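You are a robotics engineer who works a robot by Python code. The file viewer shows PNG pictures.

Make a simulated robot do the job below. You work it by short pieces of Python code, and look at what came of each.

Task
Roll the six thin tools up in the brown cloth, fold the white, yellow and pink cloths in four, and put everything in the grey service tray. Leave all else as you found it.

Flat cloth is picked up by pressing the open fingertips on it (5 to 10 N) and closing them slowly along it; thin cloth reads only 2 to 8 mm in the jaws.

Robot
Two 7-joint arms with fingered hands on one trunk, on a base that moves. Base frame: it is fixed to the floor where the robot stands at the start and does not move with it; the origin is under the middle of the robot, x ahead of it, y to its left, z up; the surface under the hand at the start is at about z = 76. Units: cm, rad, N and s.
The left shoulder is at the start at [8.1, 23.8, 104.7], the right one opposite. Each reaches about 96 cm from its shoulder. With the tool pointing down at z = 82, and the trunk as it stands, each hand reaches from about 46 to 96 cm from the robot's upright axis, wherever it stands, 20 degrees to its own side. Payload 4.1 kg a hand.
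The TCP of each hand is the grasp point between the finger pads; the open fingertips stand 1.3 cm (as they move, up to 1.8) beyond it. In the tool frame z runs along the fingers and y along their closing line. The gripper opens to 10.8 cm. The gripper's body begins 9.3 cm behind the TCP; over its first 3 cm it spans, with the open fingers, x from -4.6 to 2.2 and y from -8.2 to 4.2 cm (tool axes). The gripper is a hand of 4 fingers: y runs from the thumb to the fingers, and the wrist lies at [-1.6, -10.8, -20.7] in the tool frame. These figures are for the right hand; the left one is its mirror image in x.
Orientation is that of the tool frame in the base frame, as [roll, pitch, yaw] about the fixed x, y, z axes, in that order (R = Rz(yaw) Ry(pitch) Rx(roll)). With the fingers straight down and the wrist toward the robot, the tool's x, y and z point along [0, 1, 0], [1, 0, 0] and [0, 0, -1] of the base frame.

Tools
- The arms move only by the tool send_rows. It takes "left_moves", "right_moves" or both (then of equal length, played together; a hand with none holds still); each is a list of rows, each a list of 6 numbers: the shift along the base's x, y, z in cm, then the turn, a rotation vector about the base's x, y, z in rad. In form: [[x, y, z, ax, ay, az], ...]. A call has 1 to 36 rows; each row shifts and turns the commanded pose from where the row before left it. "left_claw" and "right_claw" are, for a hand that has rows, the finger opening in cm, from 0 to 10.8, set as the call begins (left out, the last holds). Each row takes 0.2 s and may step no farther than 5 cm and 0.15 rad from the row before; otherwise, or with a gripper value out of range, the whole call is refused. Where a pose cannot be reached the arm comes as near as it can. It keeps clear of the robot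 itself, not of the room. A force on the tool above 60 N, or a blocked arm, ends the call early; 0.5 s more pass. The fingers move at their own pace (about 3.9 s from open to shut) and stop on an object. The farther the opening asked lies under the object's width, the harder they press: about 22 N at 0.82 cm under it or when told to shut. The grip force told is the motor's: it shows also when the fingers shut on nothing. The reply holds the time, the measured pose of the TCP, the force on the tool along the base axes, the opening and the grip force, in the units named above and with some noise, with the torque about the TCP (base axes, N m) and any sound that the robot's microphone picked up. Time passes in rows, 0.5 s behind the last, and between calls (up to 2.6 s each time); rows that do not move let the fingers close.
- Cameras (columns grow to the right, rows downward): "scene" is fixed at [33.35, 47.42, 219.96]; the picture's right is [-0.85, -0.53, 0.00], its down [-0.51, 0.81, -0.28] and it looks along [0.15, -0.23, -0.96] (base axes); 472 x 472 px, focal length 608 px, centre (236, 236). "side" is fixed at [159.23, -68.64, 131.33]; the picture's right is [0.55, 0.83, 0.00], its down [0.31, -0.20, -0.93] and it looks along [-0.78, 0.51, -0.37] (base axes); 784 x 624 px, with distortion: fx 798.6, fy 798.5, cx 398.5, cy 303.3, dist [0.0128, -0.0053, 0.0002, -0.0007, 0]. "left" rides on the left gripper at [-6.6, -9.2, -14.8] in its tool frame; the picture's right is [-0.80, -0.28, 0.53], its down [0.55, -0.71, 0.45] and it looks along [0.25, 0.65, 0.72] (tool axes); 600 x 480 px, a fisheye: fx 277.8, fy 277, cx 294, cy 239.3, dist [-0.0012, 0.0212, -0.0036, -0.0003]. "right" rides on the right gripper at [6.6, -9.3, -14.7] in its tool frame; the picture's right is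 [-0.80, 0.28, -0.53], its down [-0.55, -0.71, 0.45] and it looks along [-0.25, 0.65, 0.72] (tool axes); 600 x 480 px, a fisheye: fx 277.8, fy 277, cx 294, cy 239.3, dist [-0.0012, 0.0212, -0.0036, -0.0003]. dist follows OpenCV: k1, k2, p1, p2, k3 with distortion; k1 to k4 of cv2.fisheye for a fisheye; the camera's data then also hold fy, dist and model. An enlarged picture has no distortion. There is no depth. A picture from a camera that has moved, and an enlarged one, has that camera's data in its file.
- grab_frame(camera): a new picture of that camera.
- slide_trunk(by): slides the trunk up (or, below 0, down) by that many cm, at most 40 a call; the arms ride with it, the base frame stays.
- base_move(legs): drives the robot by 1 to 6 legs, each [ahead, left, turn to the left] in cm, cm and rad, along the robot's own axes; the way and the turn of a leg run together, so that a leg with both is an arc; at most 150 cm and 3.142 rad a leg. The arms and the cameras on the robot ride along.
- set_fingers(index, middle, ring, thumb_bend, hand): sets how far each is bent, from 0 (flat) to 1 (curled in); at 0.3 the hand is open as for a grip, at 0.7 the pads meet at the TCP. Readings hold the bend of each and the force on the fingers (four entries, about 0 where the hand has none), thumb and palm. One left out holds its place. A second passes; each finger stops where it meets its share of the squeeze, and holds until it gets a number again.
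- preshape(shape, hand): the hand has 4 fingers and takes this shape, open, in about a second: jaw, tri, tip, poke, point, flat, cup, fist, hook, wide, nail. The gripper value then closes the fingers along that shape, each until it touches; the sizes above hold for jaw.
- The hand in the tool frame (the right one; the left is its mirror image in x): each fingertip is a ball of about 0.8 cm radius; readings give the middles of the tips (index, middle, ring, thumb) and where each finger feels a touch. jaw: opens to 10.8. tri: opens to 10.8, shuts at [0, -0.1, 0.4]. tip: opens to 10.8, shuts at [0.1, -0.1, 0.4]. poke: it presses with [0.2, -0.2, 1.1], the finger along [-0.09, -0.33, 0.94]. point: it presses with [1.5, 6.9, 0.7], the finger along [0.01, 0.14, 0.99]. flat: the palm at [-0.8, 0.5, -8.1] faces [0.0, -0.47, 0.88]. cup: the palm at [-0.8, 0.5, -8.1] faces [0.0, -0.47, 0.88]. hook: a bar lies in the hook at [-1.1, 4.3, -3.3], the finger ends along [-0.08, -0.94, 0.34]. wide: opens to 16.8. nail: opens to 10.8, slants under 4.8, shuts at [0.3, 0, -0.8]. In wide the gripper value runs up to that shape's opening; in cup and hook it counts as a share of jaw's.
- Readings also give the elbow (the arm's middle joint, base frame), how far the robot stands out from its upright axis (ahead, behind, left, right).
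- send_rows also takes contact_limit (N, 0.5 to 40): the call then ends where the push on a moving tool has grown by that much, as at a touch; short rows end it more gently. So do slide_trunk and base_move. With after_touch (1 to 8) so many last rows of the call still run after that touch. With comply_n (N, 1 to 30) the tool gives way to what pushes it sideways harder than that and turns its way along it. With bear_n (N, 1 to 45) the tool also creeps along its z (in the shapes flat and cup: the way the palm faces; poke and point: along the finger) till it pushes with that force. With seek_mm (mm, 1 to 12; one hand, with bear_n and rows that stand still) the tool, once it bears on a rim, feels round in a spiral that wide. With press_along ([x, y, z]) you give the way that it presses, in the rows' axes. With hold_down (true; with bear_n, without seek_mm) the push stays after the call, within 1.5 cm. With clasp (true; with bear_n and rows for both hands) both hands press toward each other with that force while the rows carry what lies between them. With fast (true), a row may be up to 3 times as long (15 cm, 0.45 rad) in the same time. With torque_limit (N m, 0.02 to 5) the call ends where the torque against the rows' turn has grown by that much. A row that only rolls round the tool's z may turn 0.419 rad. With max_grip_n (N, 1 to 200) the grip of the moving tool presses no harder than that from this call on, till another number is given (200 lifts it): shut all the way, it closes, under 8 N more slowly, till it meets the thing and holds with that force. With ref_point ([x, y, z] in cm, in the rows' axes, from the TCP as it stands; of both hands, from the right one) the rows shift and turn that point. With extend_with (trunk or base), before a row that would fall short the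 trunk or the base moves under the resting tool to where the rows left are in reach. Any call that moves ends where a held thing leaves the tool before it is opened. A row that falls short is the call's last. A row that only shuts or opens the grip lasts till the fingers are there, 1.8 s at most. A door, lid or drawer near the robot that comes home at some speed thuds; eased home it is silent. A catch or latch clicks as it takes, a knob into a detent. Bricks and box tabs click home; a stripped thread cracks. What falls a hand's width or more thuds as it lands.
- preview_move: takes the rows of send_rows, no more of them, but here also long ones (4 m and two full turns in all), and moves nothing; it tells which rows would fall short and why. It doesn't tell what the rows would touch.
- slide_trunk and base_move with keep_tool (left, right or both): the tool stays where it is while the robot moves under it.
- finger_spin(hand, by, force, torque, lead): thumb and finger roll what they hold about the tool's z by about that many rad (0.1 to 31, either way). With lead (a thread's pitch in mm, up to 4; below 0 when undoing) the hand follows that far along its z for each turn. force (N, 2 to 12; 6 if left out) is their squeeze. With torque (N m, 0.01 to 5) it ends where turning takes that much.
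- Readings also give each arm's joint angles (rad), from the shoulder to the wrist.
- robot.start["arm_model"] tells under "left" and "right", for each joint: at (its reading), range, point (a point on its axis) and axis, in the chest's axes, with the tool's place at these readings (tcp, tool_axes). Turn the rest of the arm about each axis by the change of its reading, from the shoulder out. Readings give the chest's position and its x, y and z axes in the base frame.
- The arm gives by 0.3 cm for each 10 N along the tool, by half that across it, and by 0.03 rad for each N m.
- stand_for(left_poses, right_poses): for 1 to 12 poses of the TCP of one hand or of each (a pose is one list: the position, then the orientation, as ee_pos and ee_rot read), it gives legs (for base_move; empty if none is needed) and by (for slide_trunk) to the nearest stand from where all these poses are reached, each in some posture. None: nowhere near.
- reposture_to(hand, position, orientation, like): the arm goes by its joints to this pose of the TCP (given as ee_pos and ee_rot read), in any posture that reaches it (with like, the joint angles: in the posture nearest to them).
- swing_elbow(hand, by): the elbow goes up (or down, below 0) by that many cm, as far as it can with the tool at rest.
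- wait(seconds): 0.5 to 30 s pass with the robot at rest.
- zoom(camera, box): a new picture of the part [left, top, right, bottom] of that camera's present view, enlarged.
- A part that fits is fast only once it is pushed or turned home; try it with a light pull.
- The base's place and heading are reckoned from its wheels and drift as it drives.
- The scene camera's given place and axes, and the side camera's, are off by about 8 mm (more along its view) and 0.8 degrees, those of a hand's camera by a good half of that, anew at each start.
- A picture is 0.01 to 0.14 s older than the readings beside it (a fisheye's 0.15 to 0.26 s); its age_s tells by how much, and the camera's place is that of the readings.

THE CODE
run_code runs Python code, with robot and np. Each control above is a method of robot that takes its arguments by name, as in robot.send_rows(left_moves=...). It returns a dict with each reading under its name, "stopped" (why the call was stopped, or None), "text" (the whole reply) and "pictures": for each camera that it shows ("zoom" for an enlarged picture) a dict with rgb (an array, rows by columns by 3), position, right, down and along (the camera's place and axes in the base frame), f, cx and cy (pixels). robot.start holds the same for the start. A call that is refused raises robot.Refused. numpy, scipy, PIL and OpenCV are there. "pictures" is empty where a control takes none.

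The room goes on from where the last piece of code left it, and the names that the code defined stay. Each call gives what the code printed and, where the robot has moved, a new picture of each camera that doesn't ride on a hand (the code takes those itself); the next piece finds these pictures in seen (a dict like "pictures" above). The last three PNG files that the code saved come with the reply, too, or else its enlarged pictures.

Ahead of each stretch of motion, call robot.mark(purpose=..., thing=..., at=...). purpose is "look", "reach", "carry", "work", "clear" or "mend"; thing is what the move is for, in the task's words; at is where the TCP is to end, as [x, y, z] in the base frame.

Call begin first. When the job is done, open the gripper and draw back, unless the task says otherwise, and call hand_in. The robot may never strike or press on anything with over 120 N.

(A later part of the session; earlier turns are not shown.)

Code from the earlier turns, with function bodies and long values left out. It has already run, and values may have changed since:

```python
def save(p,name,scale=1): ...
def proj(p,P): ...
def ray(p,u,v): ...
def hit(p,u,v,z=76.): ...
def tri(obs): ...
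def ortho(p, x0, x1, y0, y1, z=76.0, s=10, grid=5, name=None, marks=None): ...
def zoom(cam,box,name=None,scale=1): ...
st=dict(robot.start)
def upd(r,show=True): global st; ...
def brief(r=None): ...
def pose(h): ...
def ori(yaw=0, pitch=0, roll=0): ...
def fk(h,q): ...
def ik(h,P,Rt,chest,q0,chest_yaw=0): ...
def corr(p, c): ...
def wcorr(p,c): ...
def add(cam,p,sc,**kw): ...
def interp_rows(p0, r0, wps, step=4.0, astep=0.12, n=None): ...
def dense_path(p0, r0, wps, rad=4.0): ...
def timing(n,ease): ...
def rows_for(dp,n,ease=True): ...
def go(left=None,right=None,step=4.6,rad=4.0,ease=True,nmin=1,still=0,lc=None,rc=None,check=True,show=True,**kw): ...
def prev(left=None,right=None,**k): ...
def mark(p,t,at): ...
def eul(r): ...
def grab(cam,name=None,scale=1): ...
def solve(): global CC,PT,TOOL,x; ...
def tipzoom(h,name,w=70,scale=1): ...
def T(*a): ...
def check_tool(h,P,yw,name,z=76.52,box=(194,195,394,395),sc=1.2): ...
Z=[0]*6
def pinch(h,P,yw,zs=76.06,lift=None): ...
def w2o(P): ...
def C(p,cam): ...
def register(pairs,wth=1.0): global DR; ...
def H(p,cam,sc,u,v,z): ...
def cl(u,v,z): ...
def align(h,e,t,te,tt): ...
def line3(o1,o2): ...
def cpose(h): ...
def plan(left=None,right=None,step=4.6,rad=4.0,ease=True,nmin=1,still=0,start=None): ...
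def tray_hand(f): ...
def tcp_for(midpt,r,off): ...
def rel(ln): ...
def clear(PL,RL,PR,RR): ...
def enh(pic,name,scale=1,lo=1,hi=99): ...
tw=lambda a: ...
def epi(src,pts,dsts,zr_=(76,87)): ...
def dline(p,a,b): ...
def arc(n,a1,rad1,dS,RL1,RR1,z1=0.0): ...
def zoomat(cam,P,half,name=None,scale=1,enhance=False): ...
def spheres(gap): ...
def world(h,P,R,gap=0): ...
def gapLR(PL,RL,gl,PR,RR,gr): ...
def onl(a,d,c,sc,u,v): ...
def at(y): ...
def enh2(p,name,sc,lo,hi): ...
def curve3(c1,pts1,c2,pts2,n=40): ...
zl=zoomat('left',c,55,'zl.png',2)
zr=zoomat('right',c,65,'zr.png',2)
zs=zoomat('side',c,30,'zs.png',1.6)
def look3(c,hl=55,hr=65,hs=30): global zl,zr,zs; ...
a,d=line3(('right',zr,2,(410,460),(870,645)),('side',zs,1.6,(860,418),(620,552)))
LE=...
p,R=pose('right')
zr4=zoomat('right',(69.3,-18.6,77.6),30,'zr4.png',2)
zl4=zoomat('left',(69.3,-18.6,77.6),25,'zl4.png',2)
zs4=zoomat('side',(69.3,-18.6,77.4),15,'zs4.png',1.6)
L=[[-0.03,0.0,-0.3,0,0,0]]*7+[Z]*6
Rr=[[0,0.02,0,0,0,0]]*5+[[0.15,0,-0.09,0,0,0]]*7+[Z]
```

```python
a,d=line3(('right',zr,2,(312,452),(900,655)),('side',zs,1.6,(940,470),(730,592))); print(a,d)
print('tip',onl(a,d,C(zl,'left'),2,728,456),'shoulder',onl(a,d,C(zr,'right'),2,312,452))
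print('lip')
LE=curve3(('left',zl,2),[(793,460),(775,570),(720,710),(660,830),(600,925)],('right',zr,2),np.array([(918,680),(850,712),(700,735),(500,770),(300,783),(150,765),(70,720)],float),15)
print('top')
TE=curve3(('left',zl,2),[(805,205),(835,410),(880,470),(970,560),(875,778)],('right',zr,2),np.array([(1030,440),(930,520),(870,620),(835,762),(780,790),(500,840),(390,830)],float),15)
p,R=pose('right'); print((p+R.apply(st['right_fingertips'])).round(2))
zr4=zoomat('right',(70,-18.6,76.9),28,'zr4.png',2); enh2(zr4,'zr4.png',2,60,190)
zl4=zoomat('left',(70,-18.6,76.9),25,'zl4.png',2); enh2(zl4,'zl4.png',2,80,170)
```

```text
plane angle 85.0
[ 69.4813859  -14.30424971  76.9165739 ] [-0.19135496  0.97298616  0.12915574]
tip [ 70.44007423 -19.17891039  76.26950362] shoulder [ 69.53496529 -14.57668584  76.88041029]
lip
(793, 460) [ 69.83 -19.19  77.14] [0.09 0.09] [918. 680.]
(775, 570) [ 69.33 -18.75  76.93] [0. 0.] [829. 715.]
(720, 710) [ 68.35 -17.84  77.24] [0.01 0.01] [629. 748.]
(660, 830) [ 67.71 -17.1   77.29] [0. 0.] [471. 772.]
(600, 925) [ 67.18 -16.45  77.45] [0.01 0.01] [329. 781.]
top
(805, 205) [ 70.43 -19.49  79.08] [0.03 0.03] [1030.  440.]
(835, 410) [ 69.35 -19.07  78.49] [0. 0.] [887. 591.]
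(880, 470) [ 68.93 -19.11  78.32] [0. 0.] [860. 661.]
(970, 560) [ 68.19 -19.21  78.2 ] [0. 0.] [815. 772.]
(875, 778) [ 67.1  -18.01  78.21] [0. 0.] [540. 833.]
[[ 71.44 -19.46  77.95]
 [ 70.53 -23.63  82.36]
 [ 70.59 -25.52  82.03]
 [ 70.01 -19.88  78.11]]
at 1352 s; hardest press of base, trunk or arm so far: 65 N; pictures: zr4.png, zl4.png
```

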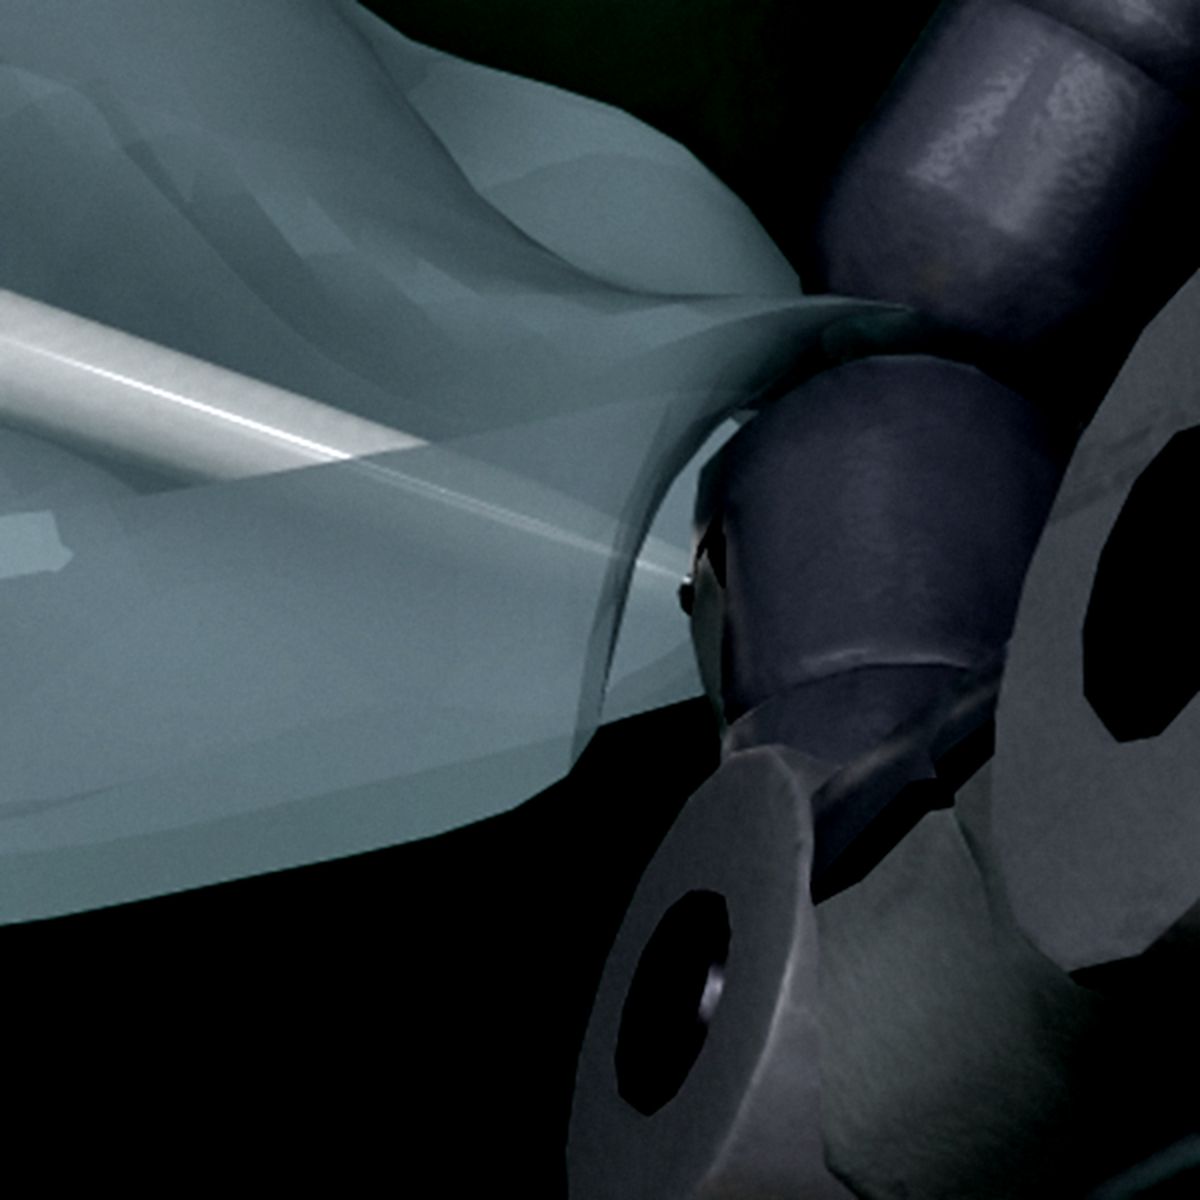

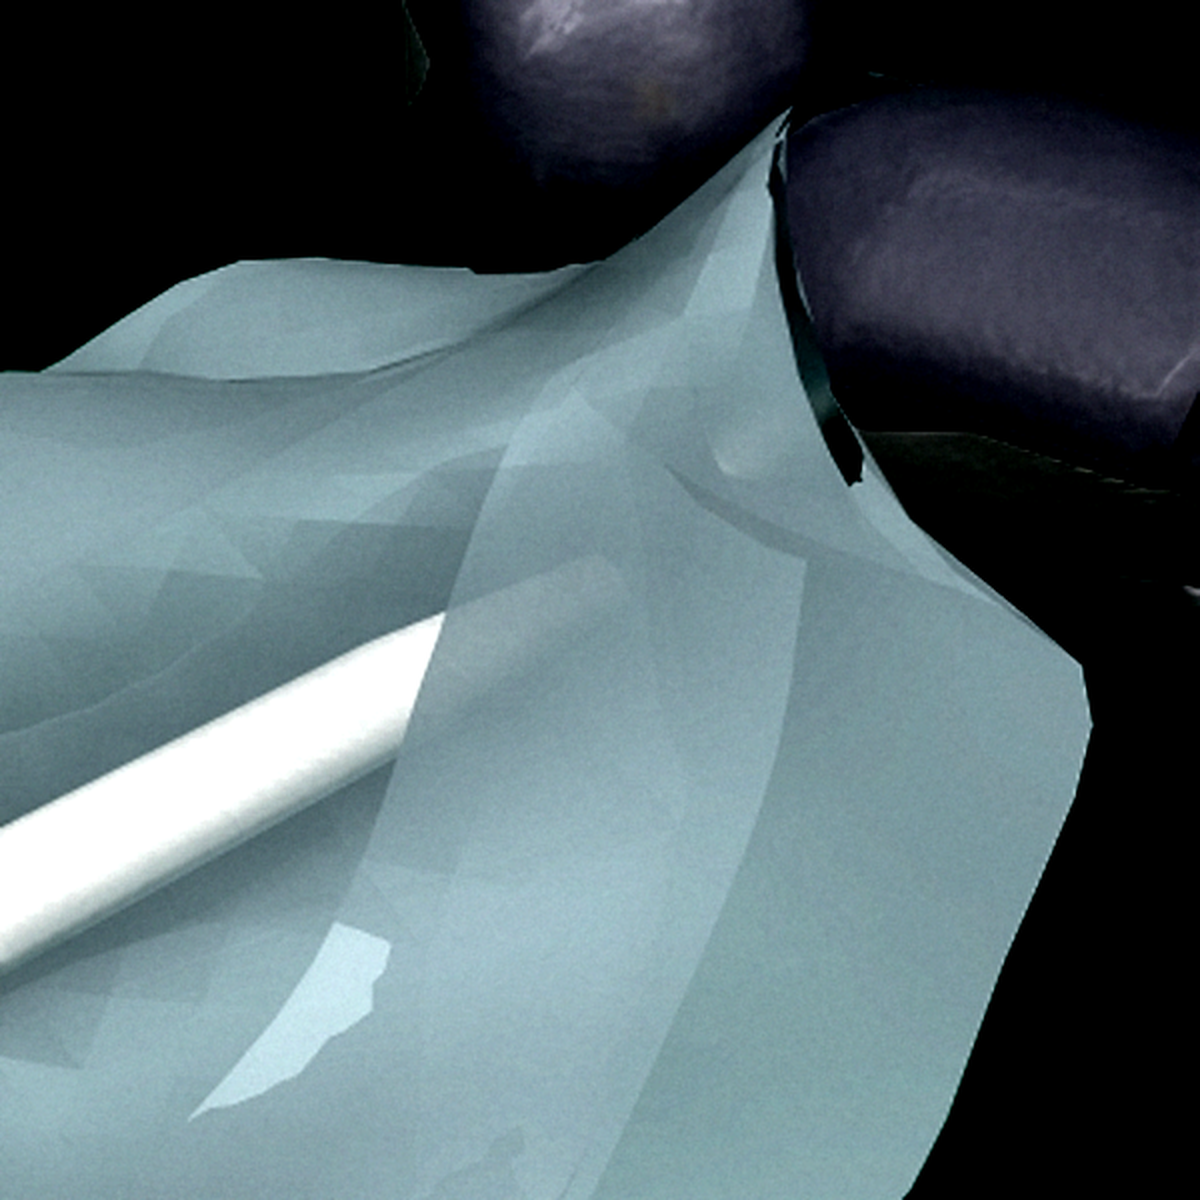

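```python
E2=curve3(('left',zl4,2),[(560,390),(500,450),(470,540),(440,620),(395,760),(350,900)],('right',zr4,2),np.array([(-100,530),(140,495),(430,445),(600,400),(700,385)],float),25)
print()
E3=curve3(('left',zl4,2),[(805,565),(790,700),(740,850),(660,1050),(600,1195)],('right',zr4,2),np.array([(760,680),(700,697),(600,728),(450,765),(250,805),(0,858)],float),25)
print()
E4=curve3(('left',zl4,2),[(670,465),(740,530),(805,562),(950,590)],('right',zr4,2),np.array([(760,410),(680,470),(630,570),(600,720),(570,775)],float),25)
print(T(('left',zl4,2,615,570),('right',zr4,2,688,598)))
```

```text
(560, 390) [ 70.34 -18.72  77.94] [0. 0.] [688. 387.]
(500, 450) [ 70.33 -18.49  77.75] [0. 0.] [633. 395.]
(470, 540) [ 69.98 -18.19  77.8 ] [0. 0.] [529. 419.]
(440, 620) [ 69.73 -17.94  77.79] [0. 0.] [444. 441.]
(395, 760) [ 69.13 -17.46  77.99] [0.01 0.01] [261. 474.]
(350, 900) [ 68.6  -17.02  78.14] [0. 0.] [ 90. 502.]

(805, 565) [ 69.83 -19.35  76.98] [0. 0.] [755. 681.]
(790, 700) [ 69.21 -18.93  77.17] [0. 0.] [594. 730.]
(740, 850) [ 68.69 -18.46  77.22] [0. 0.] [425. 770.]
(660, 1050) [ 68.03 -17.8   77.32] [0. 0.] [188. 818.]
(600, 1195) [ 67.58 -17.34  77.35] [0. 0.] [ 21. 854.]

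(670, 465) [ 69.9  -18.87  77.88] [0. 0.] [670. 491.]
(740, 530) [ 69.52 -18.9   77.89] [0. 0.] [634. 562.]
(805, 562) [ 69.27 -18.98  77.95] [0. 0.] [622. 608.]
(950, 590) [ 68.77 -19.16  78.26] [0.01 0.01] [609. 676.]
(array([ 70.21, -18.88,  76.78]), array([0.02, 0.02]))
at 1352 s; hardest press of base, trunk or arm so far: 65 N; pictures: none, as the robot has not moved
```

```python
PL=np.array([68.5,-7.5,81.6]); RL=ori(4,0,-20); PR=np.array([70.8,-19.55,79.0]); RR=ori(8,-10,30)
mark('work','grey sleeve (free the silver tool)',list(PR))
r=go(left=[(PL,RL)],right=[(PR,RR)],lc=0,rc=0,step=0.5,still=1)
r=upd(robot.wait(seconds=0.5),False)
look3(np.array([69.8,-16.2,79.3]),55,62,32)
```

```text
t=1354.4 stopped=None
 L p=[68.35, -7.42, 81.48] r=[-3.134, 0.344, 1.64] F=[2.1, -5.1, -3.6] gap=0.0 g=22.3 elb=[38.3, 27.7, 92.5]
 R p=[70.86, -19.59, 78.94] r=[2.945, -0.517, 1.809] F=[0.6, 4.7, -2.0] gap=0.0 g=21.5 elb=[33.9, -52.4, 106.9]
at 1358 s; hardest press of base, trunk or arm so far: 65 N; pictures: scene, side, zl.png, zr.png, zs.png
```

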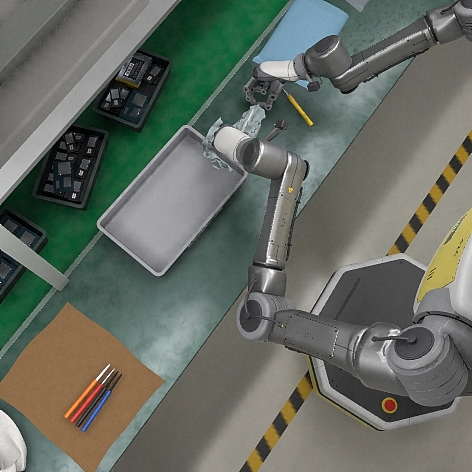

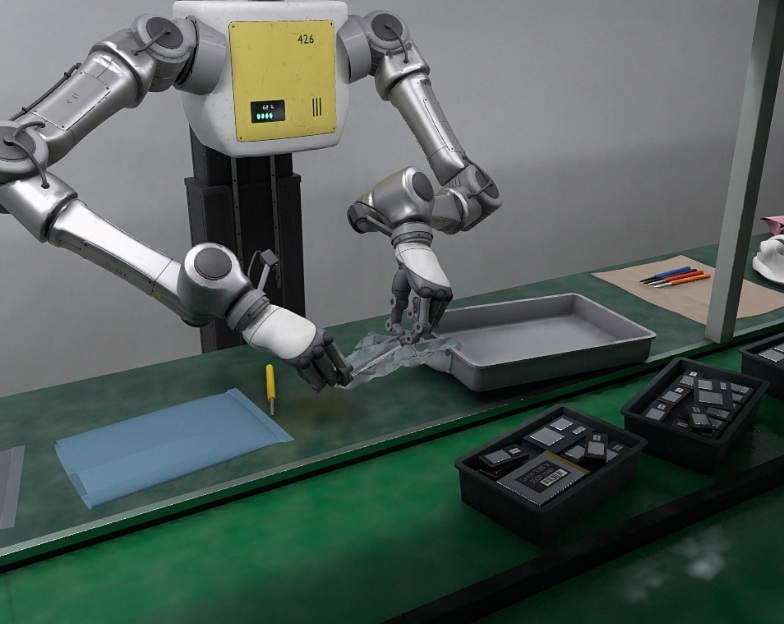

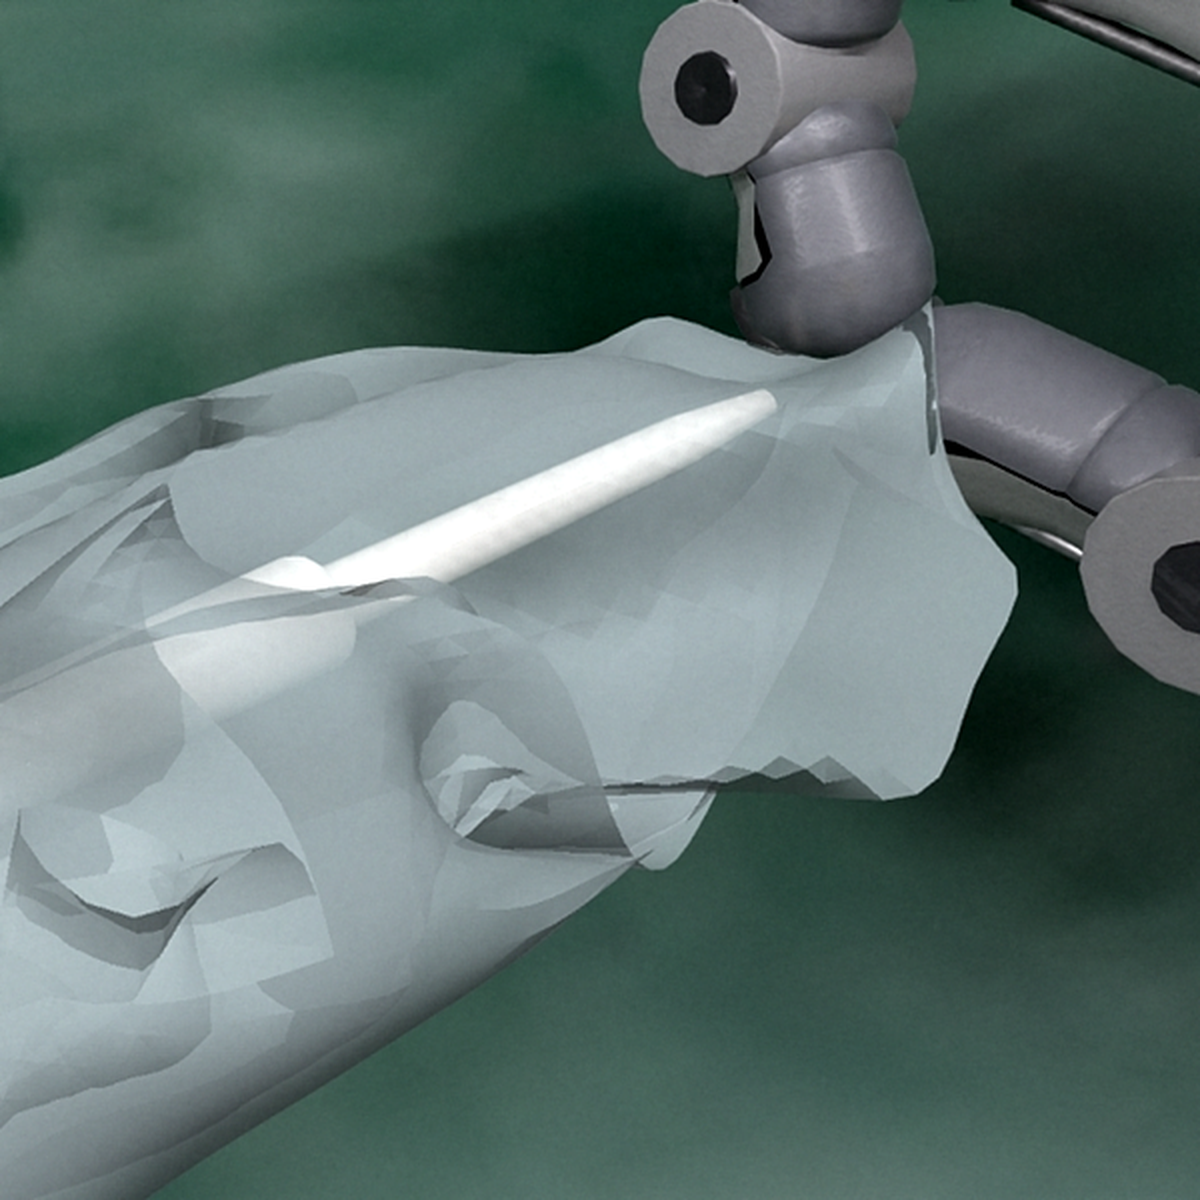

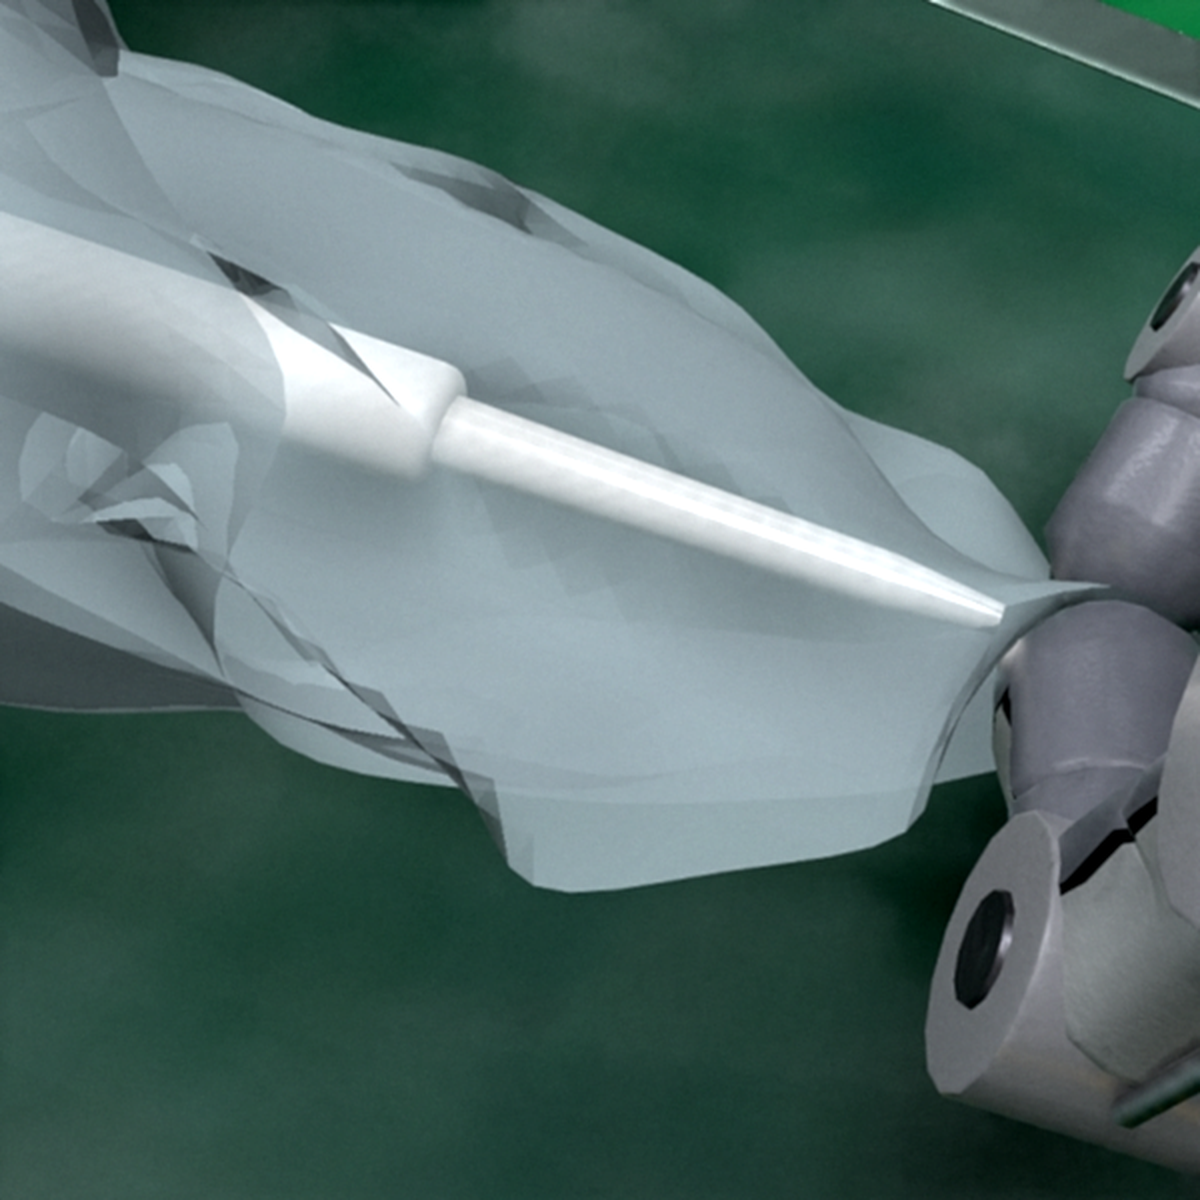

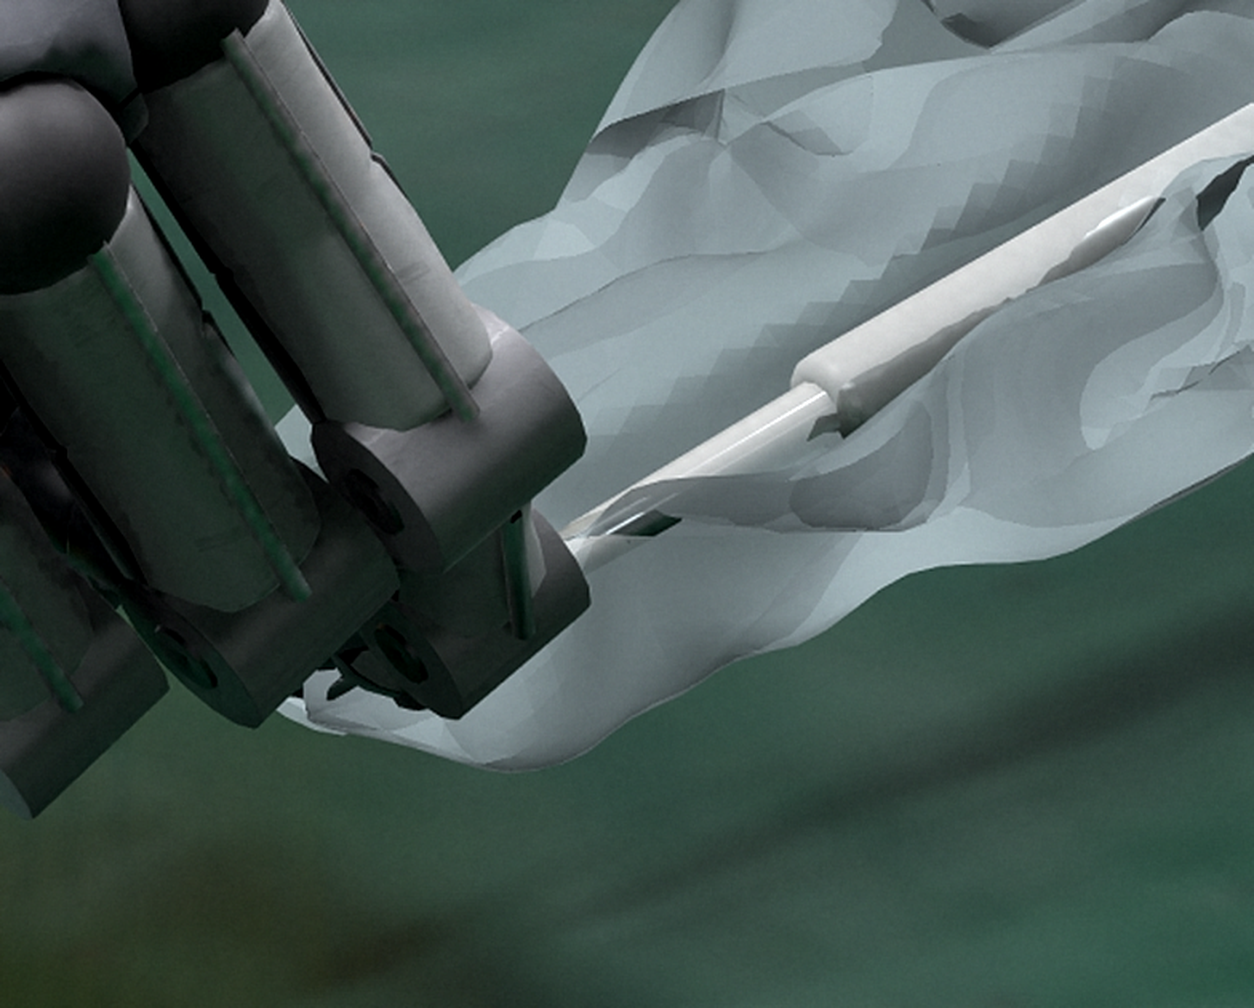

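```python
a,d=line3(('right',zr,2,(447,430),(1000,615)),('side',zs,1.6,(820,405),(600,535))); print(a,d)
print('tip',onl(a,d,C(zl,'left'),2,773,400),T(('left',zl,2,773,400),('right',zr,2,1003,617)),'shoulder',onl(a,d,C(zr,'right'),2,447,430))
print('lip')
LE=curve3(('left',zl,2),[(852,490),(820,610),(775,690),(735,770),(690,840)],('right',zr,2),np.array([(1040,762),(995,772),(930,785),(700,802),(450,787),(320,760),(240,705)],float),15)
print('top')
TE=curve3(('left',zl,2),[(910,330),(935,460),(970,515),(1017,580),(940,780)],('right',zr,2),np.array([(1105,587),(1030,625),(960,715),(925,810),(880,845),(700,880),(540,887)],float),15)
p,R=pose('right'); print((p+R.apply(st['right_fingertips'])).round(2))
zr4=zoomat('right',(70.3,-18.6,79),28,'zr4.png',2); enh2(zr4,'zr4.png',2,80,190)
zl4=zoomat('left',(70.3,-18.6,79),25,'zl4.png',2); enh2(zl4,'zl4.png',2,90,170)
```

```text
plane angle 87.0
[ 69.86169885 -14.55348995  79.76170114] [-0.20915247  0.96839524  0.13588931]
tip [ 70.7966104  -18.88221667  79.15427595] (array([ 70.7 , -18.77,  79.34]), array([0.07, 0.07])) shoulder [ 69.81568531 -14.340443    79.79159679]
lip
(852, 490) [ 70.22 -19.36  78.41] [0. 0.] [1040.  762.]
(820, 610) [ 69.04 -18.33  78.76] [0. 0.] [848. 791.]
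(775, 690) [ 68.43 -17.58  78.86] [0.01 0.01] [716. 801.]
(735, 770) [ 67.69 -16.76  79.29] [0. 0.] [557. 793.]
(690, 840) [ 67.07 -16.    79.71] [0. 0.] [404. 777.]
top
(910, 330) [ 70.42 -19.59  80.33] [0. 0.] [1105.  587.]
(935, 460) [ 69.29 -19.17  80.14] [0. 0.] [980. 689.]
(970, 515) [ 68.8  -19.18  80.04] [0. 0.] [948. 749.]
(1017, 580) [ 68.19 -19.2   79.95] [0. 0.] [909. 822.]
(940, 780) [ 66.84 -17.76  79.97] [0.01 0.01] [609. 884.]
[[ 71.45 -19.57  79.86]
 [ 70.31 -23.77  83.94]
 [ 70.4  -25.66  83.57]
 [ 69.99 -19.96  79.57]]
at 1361 s; hardest press of base, trunk or arm so far: 65 N; pictures: zr4.png, zl4.png
```

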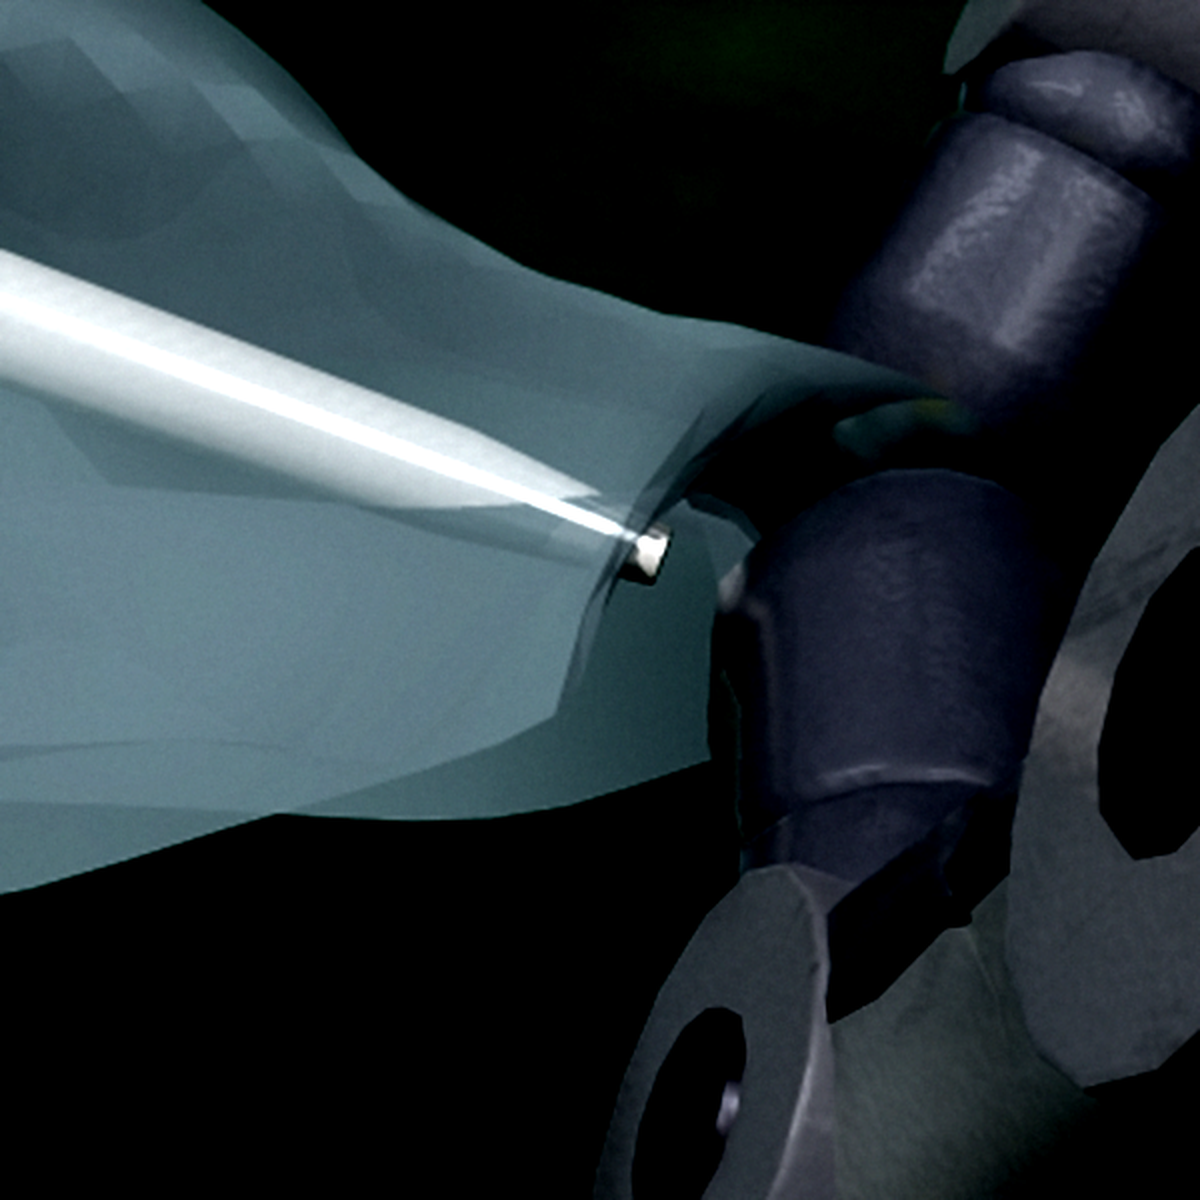

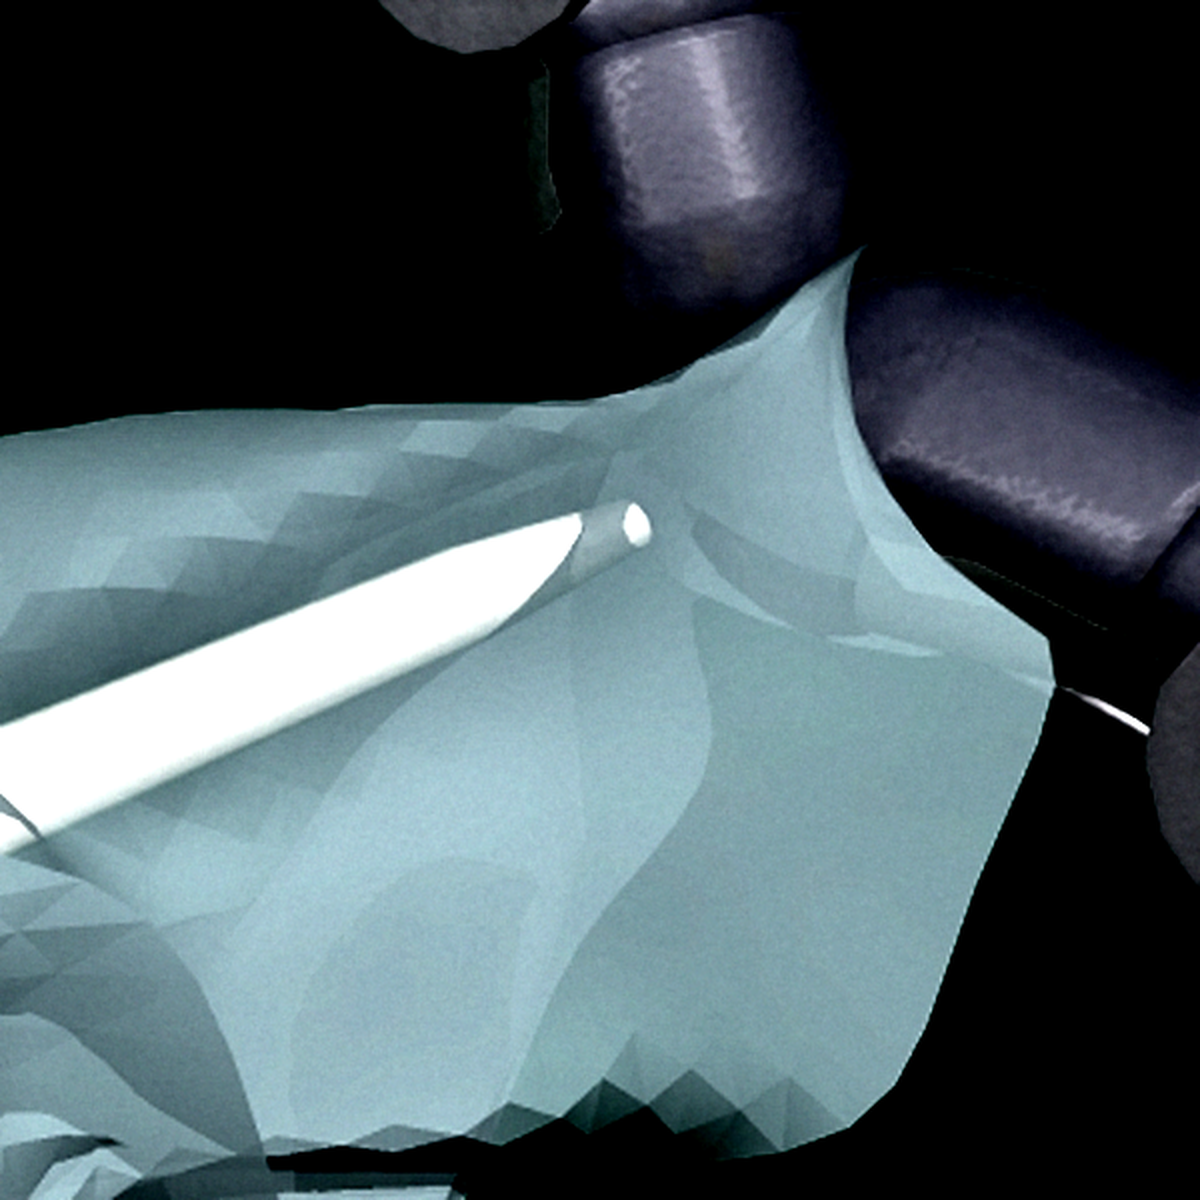

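```python
PL=np.array([68.2,-7.5,81.6]); RL=ori(-4,0,-20); PR=np.array([72.9,-18.8,79.0]); RR=ori(14,-10,30)
mark('work','grey sleeve (free the silver tool)',list(PR))
r=go(left=[(PL,RL)],right=[(PR,RR)],lc=0,rc=0,step=0.4,still=1)
r=upd(robot.wait(seconds=0.5),False)
look3(np.array([71,-16.5,79.3]),50,55,32)
```

```text
t=1363.6 stopped=None
 L p=[68.22, -7.37, 81.61] r=[-3.14, 0.349, 1.507] F=[2.1, -3.0, -1.7] gap=0.0 g=21.9 elb=[38.7, 29.2, 93.1]
 R p=[72.91, -18.92, 78.96] r=[2.937, -0.515, 1.914] F=[-1.1, -0.2, -0.7] gap=0.0 g=21.9 elb=[36.6, -50.8, 108.5]
at 1367 s; hardest press of base, trunk or arm so far: 65 N; pictures: scene, side, zl.png, zr.png, zs.png
```

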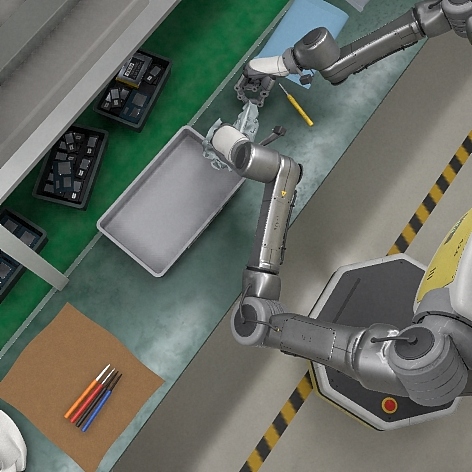

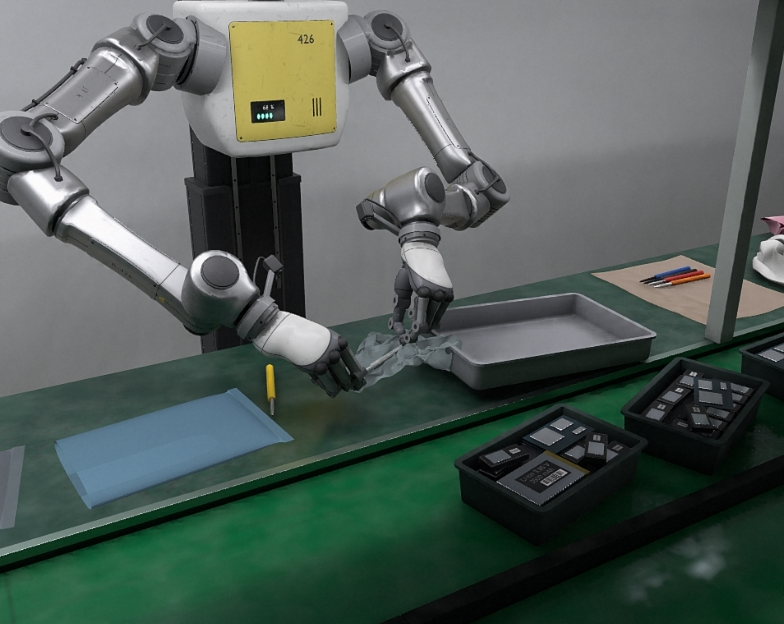

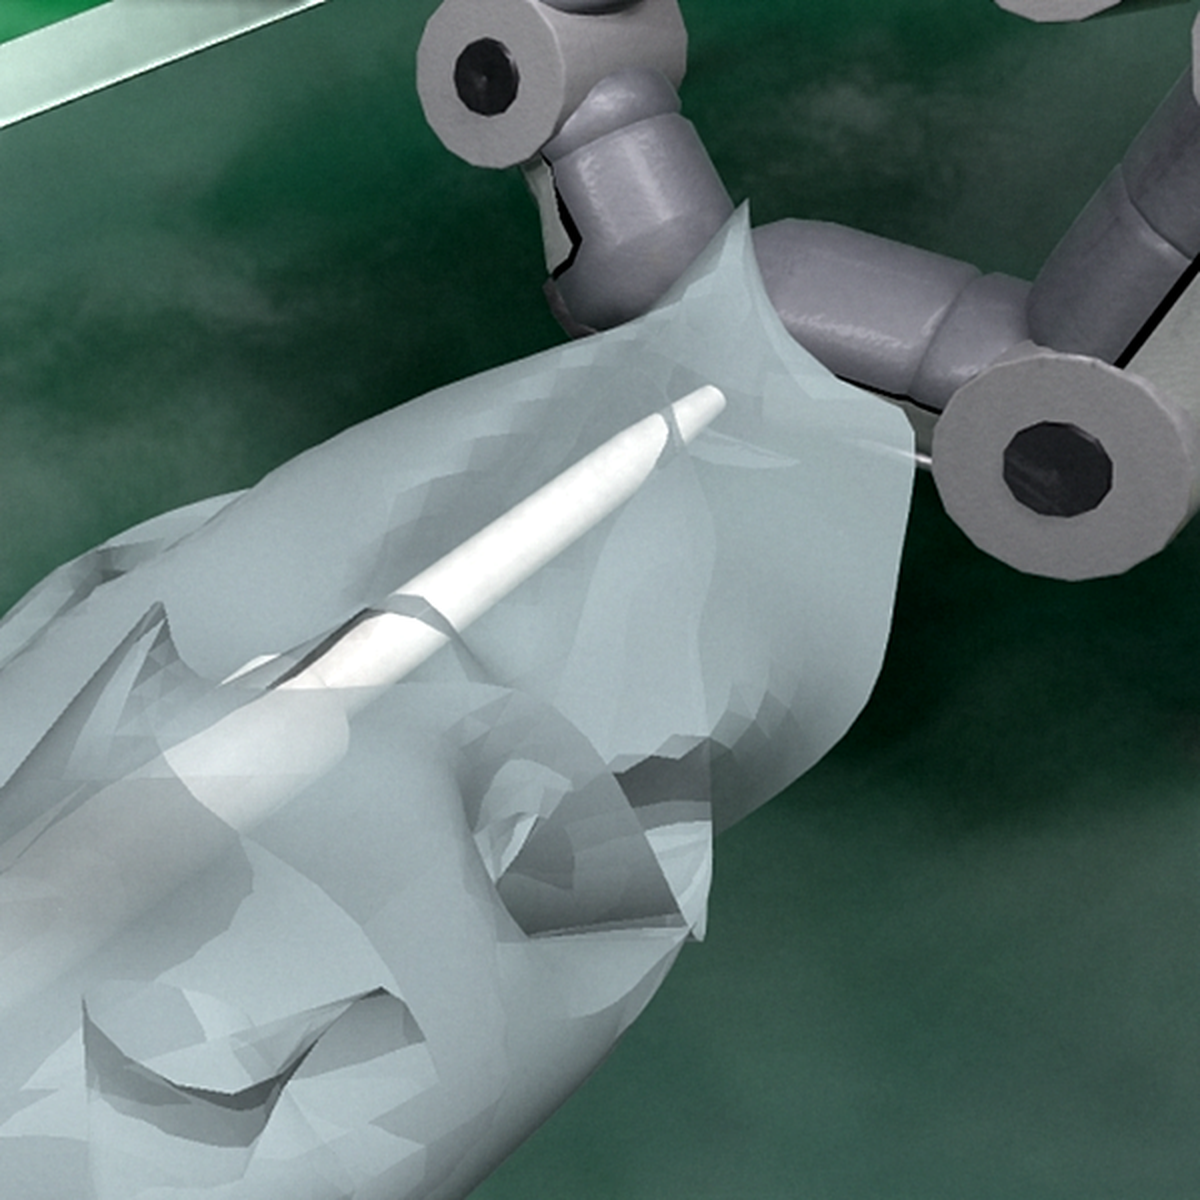

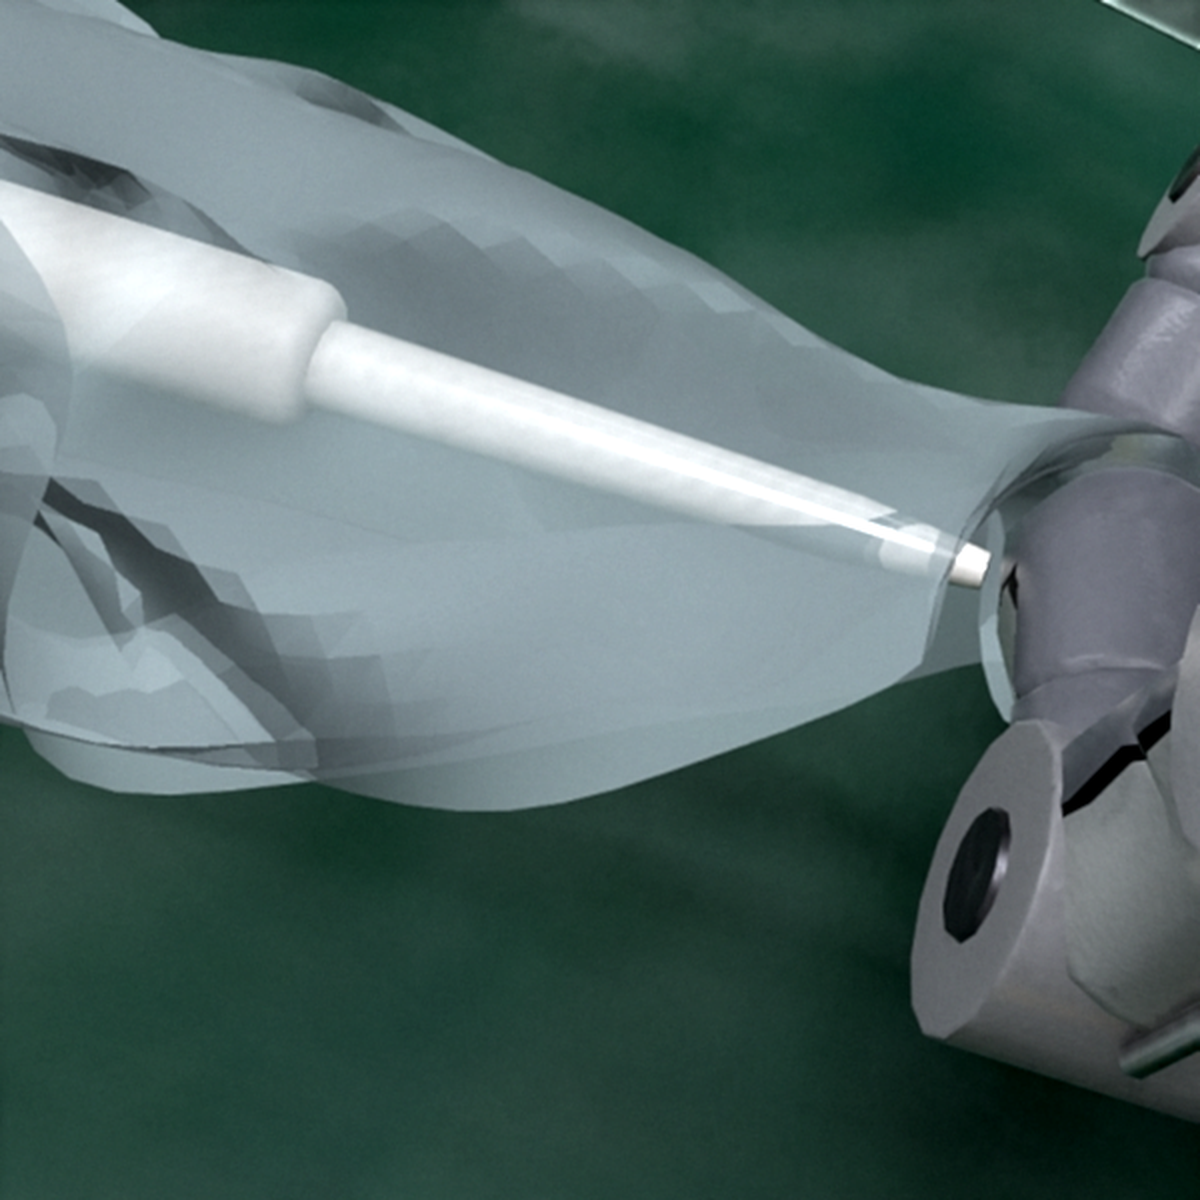

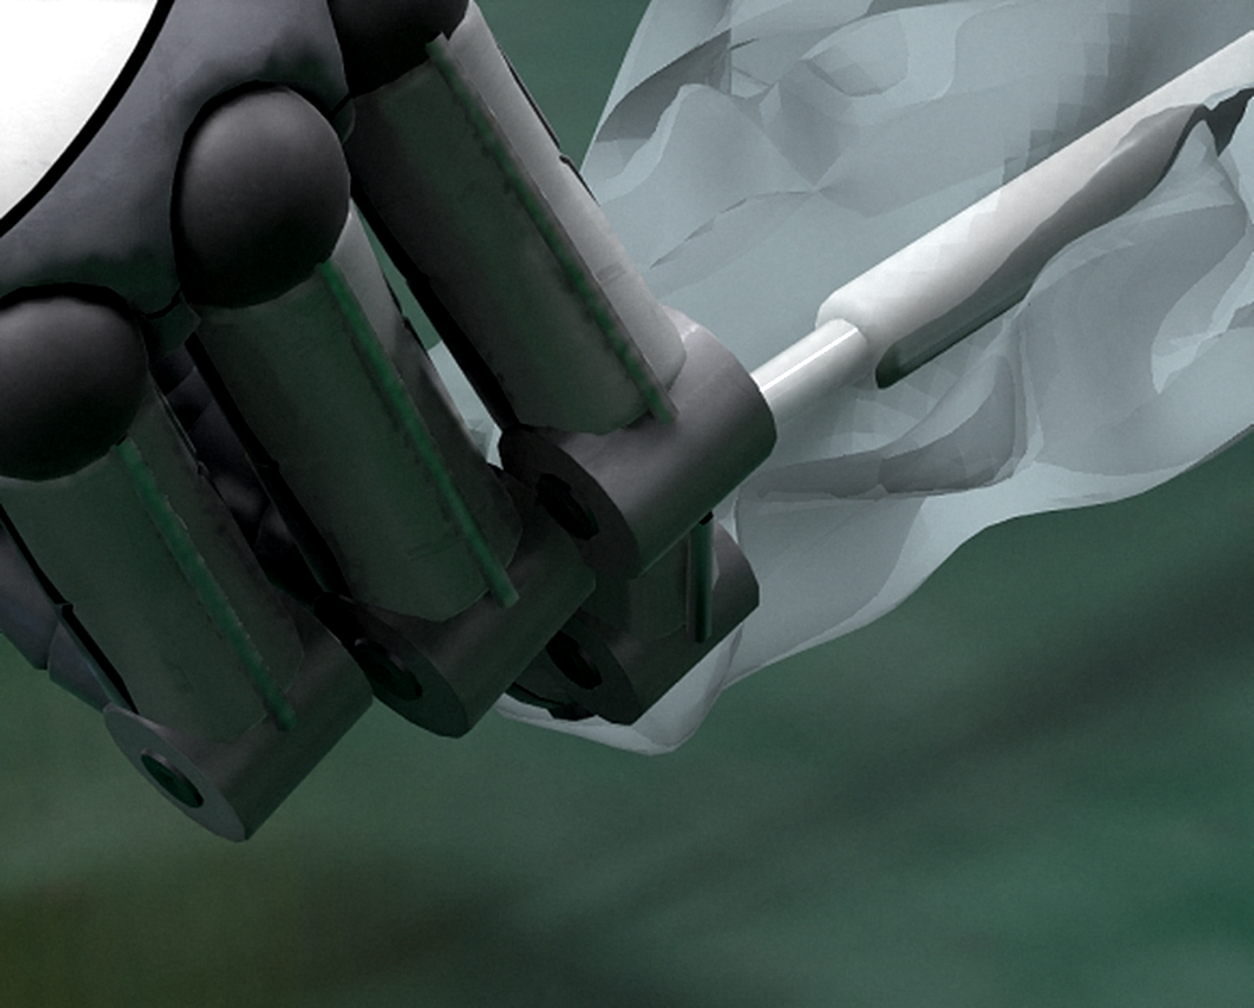

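```python
print('tip',T(('left',zl,2,720,393),('right',zr,2,986,568)))
a,d=line3(('right',zr,2,(325,362),(986,568)),('side',zs,1.6,(1200,90),(765,402))); print(a,d,onl(a,d,C(zr,'right'),2,986,568))
print('lip')
LE=curve3(('left',zl,2),[(688,460),(715,540),(700,640),(712,800),(708,900)],('right',zr,2),np.array([(1000,660),(980,662),(905,680),(700,715),(500,752),(320,780),(150,793),(40,750)],float),15)
print('top')
TE=curve3(('left',zl,2),[(748,203),(785,335),(850,385),(912,425),(880,680)],('right',zr,2),np.array([(1180,432),(1060,450),(985,510),(945,580),(920,665),(830,712),(600,795),(480,810)],float),15)
p,R=pose('right'); print((p+R.apply(st['right_fingertips'])).round(2))
zr4=zoomat('right',(72,-18.4,79.3),26,'zr4.png',2); enh2(zr4,'zr4.png',2,60,190)
zl4=zoomat('left',(72,-18.4,79.3),22,'zl4.png',2); enh2(zl4,'zl4.png',2,90,170)
```

```text
tip (array([ 71.85, -18.48,  79.83]), array([0., 0.]))
plane angle 88.0
[ 70.51529453 -13.84452969  80.11733382] [-0.32623051  0.93695774  0.12523522] [ 72.08772556 -18.36066597  79.51370009]
lip
(688, 460) [ 72.16 -18.52  78.66] [0.02 0.02] [1000.  660.]
(715, 540) [ 71.15 -18.04  79.01] [0.02 0.02] [861. 688.]
(700, 640) [ 70.28 -17.32  79.12] [0. 0.] [686. 718.]
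(712, 800) [ 68.77 -16.36  79.55] [0. 0.] [397. 768.]
(708, 900) [ 67.94 -15.74  79.8 ] [0. 0.] [211. 788.]
top
(748, 203) [ 72.77 -19.25  80.76] [0. 0.] [1180.  432.]
(785, 335) [ 71.41 -18.63  80.82] [0. 0.] [982. 515.]
(850, 385) [ 70.78 -18.74  80.76] [0. 0.] [940. 598.]
(912, 425) [ 70.27 -18.89  80.73] [0.01 0.01] [914. 668.]
(880, 680) [ 68.72 -17.59  80.25] [0. 0.] [557. 800.]
[[ 73.45 -18.89  79.82]
 [ 72.75 -23.12  83.95]
 [ 73.03 -24.99  83.59]
 [ 72.2  -19.2   79.71]]
at 1371 s; hardest press of base, trunk or arm so far: 65 N; pictures: zr4.png, zl4.png
```

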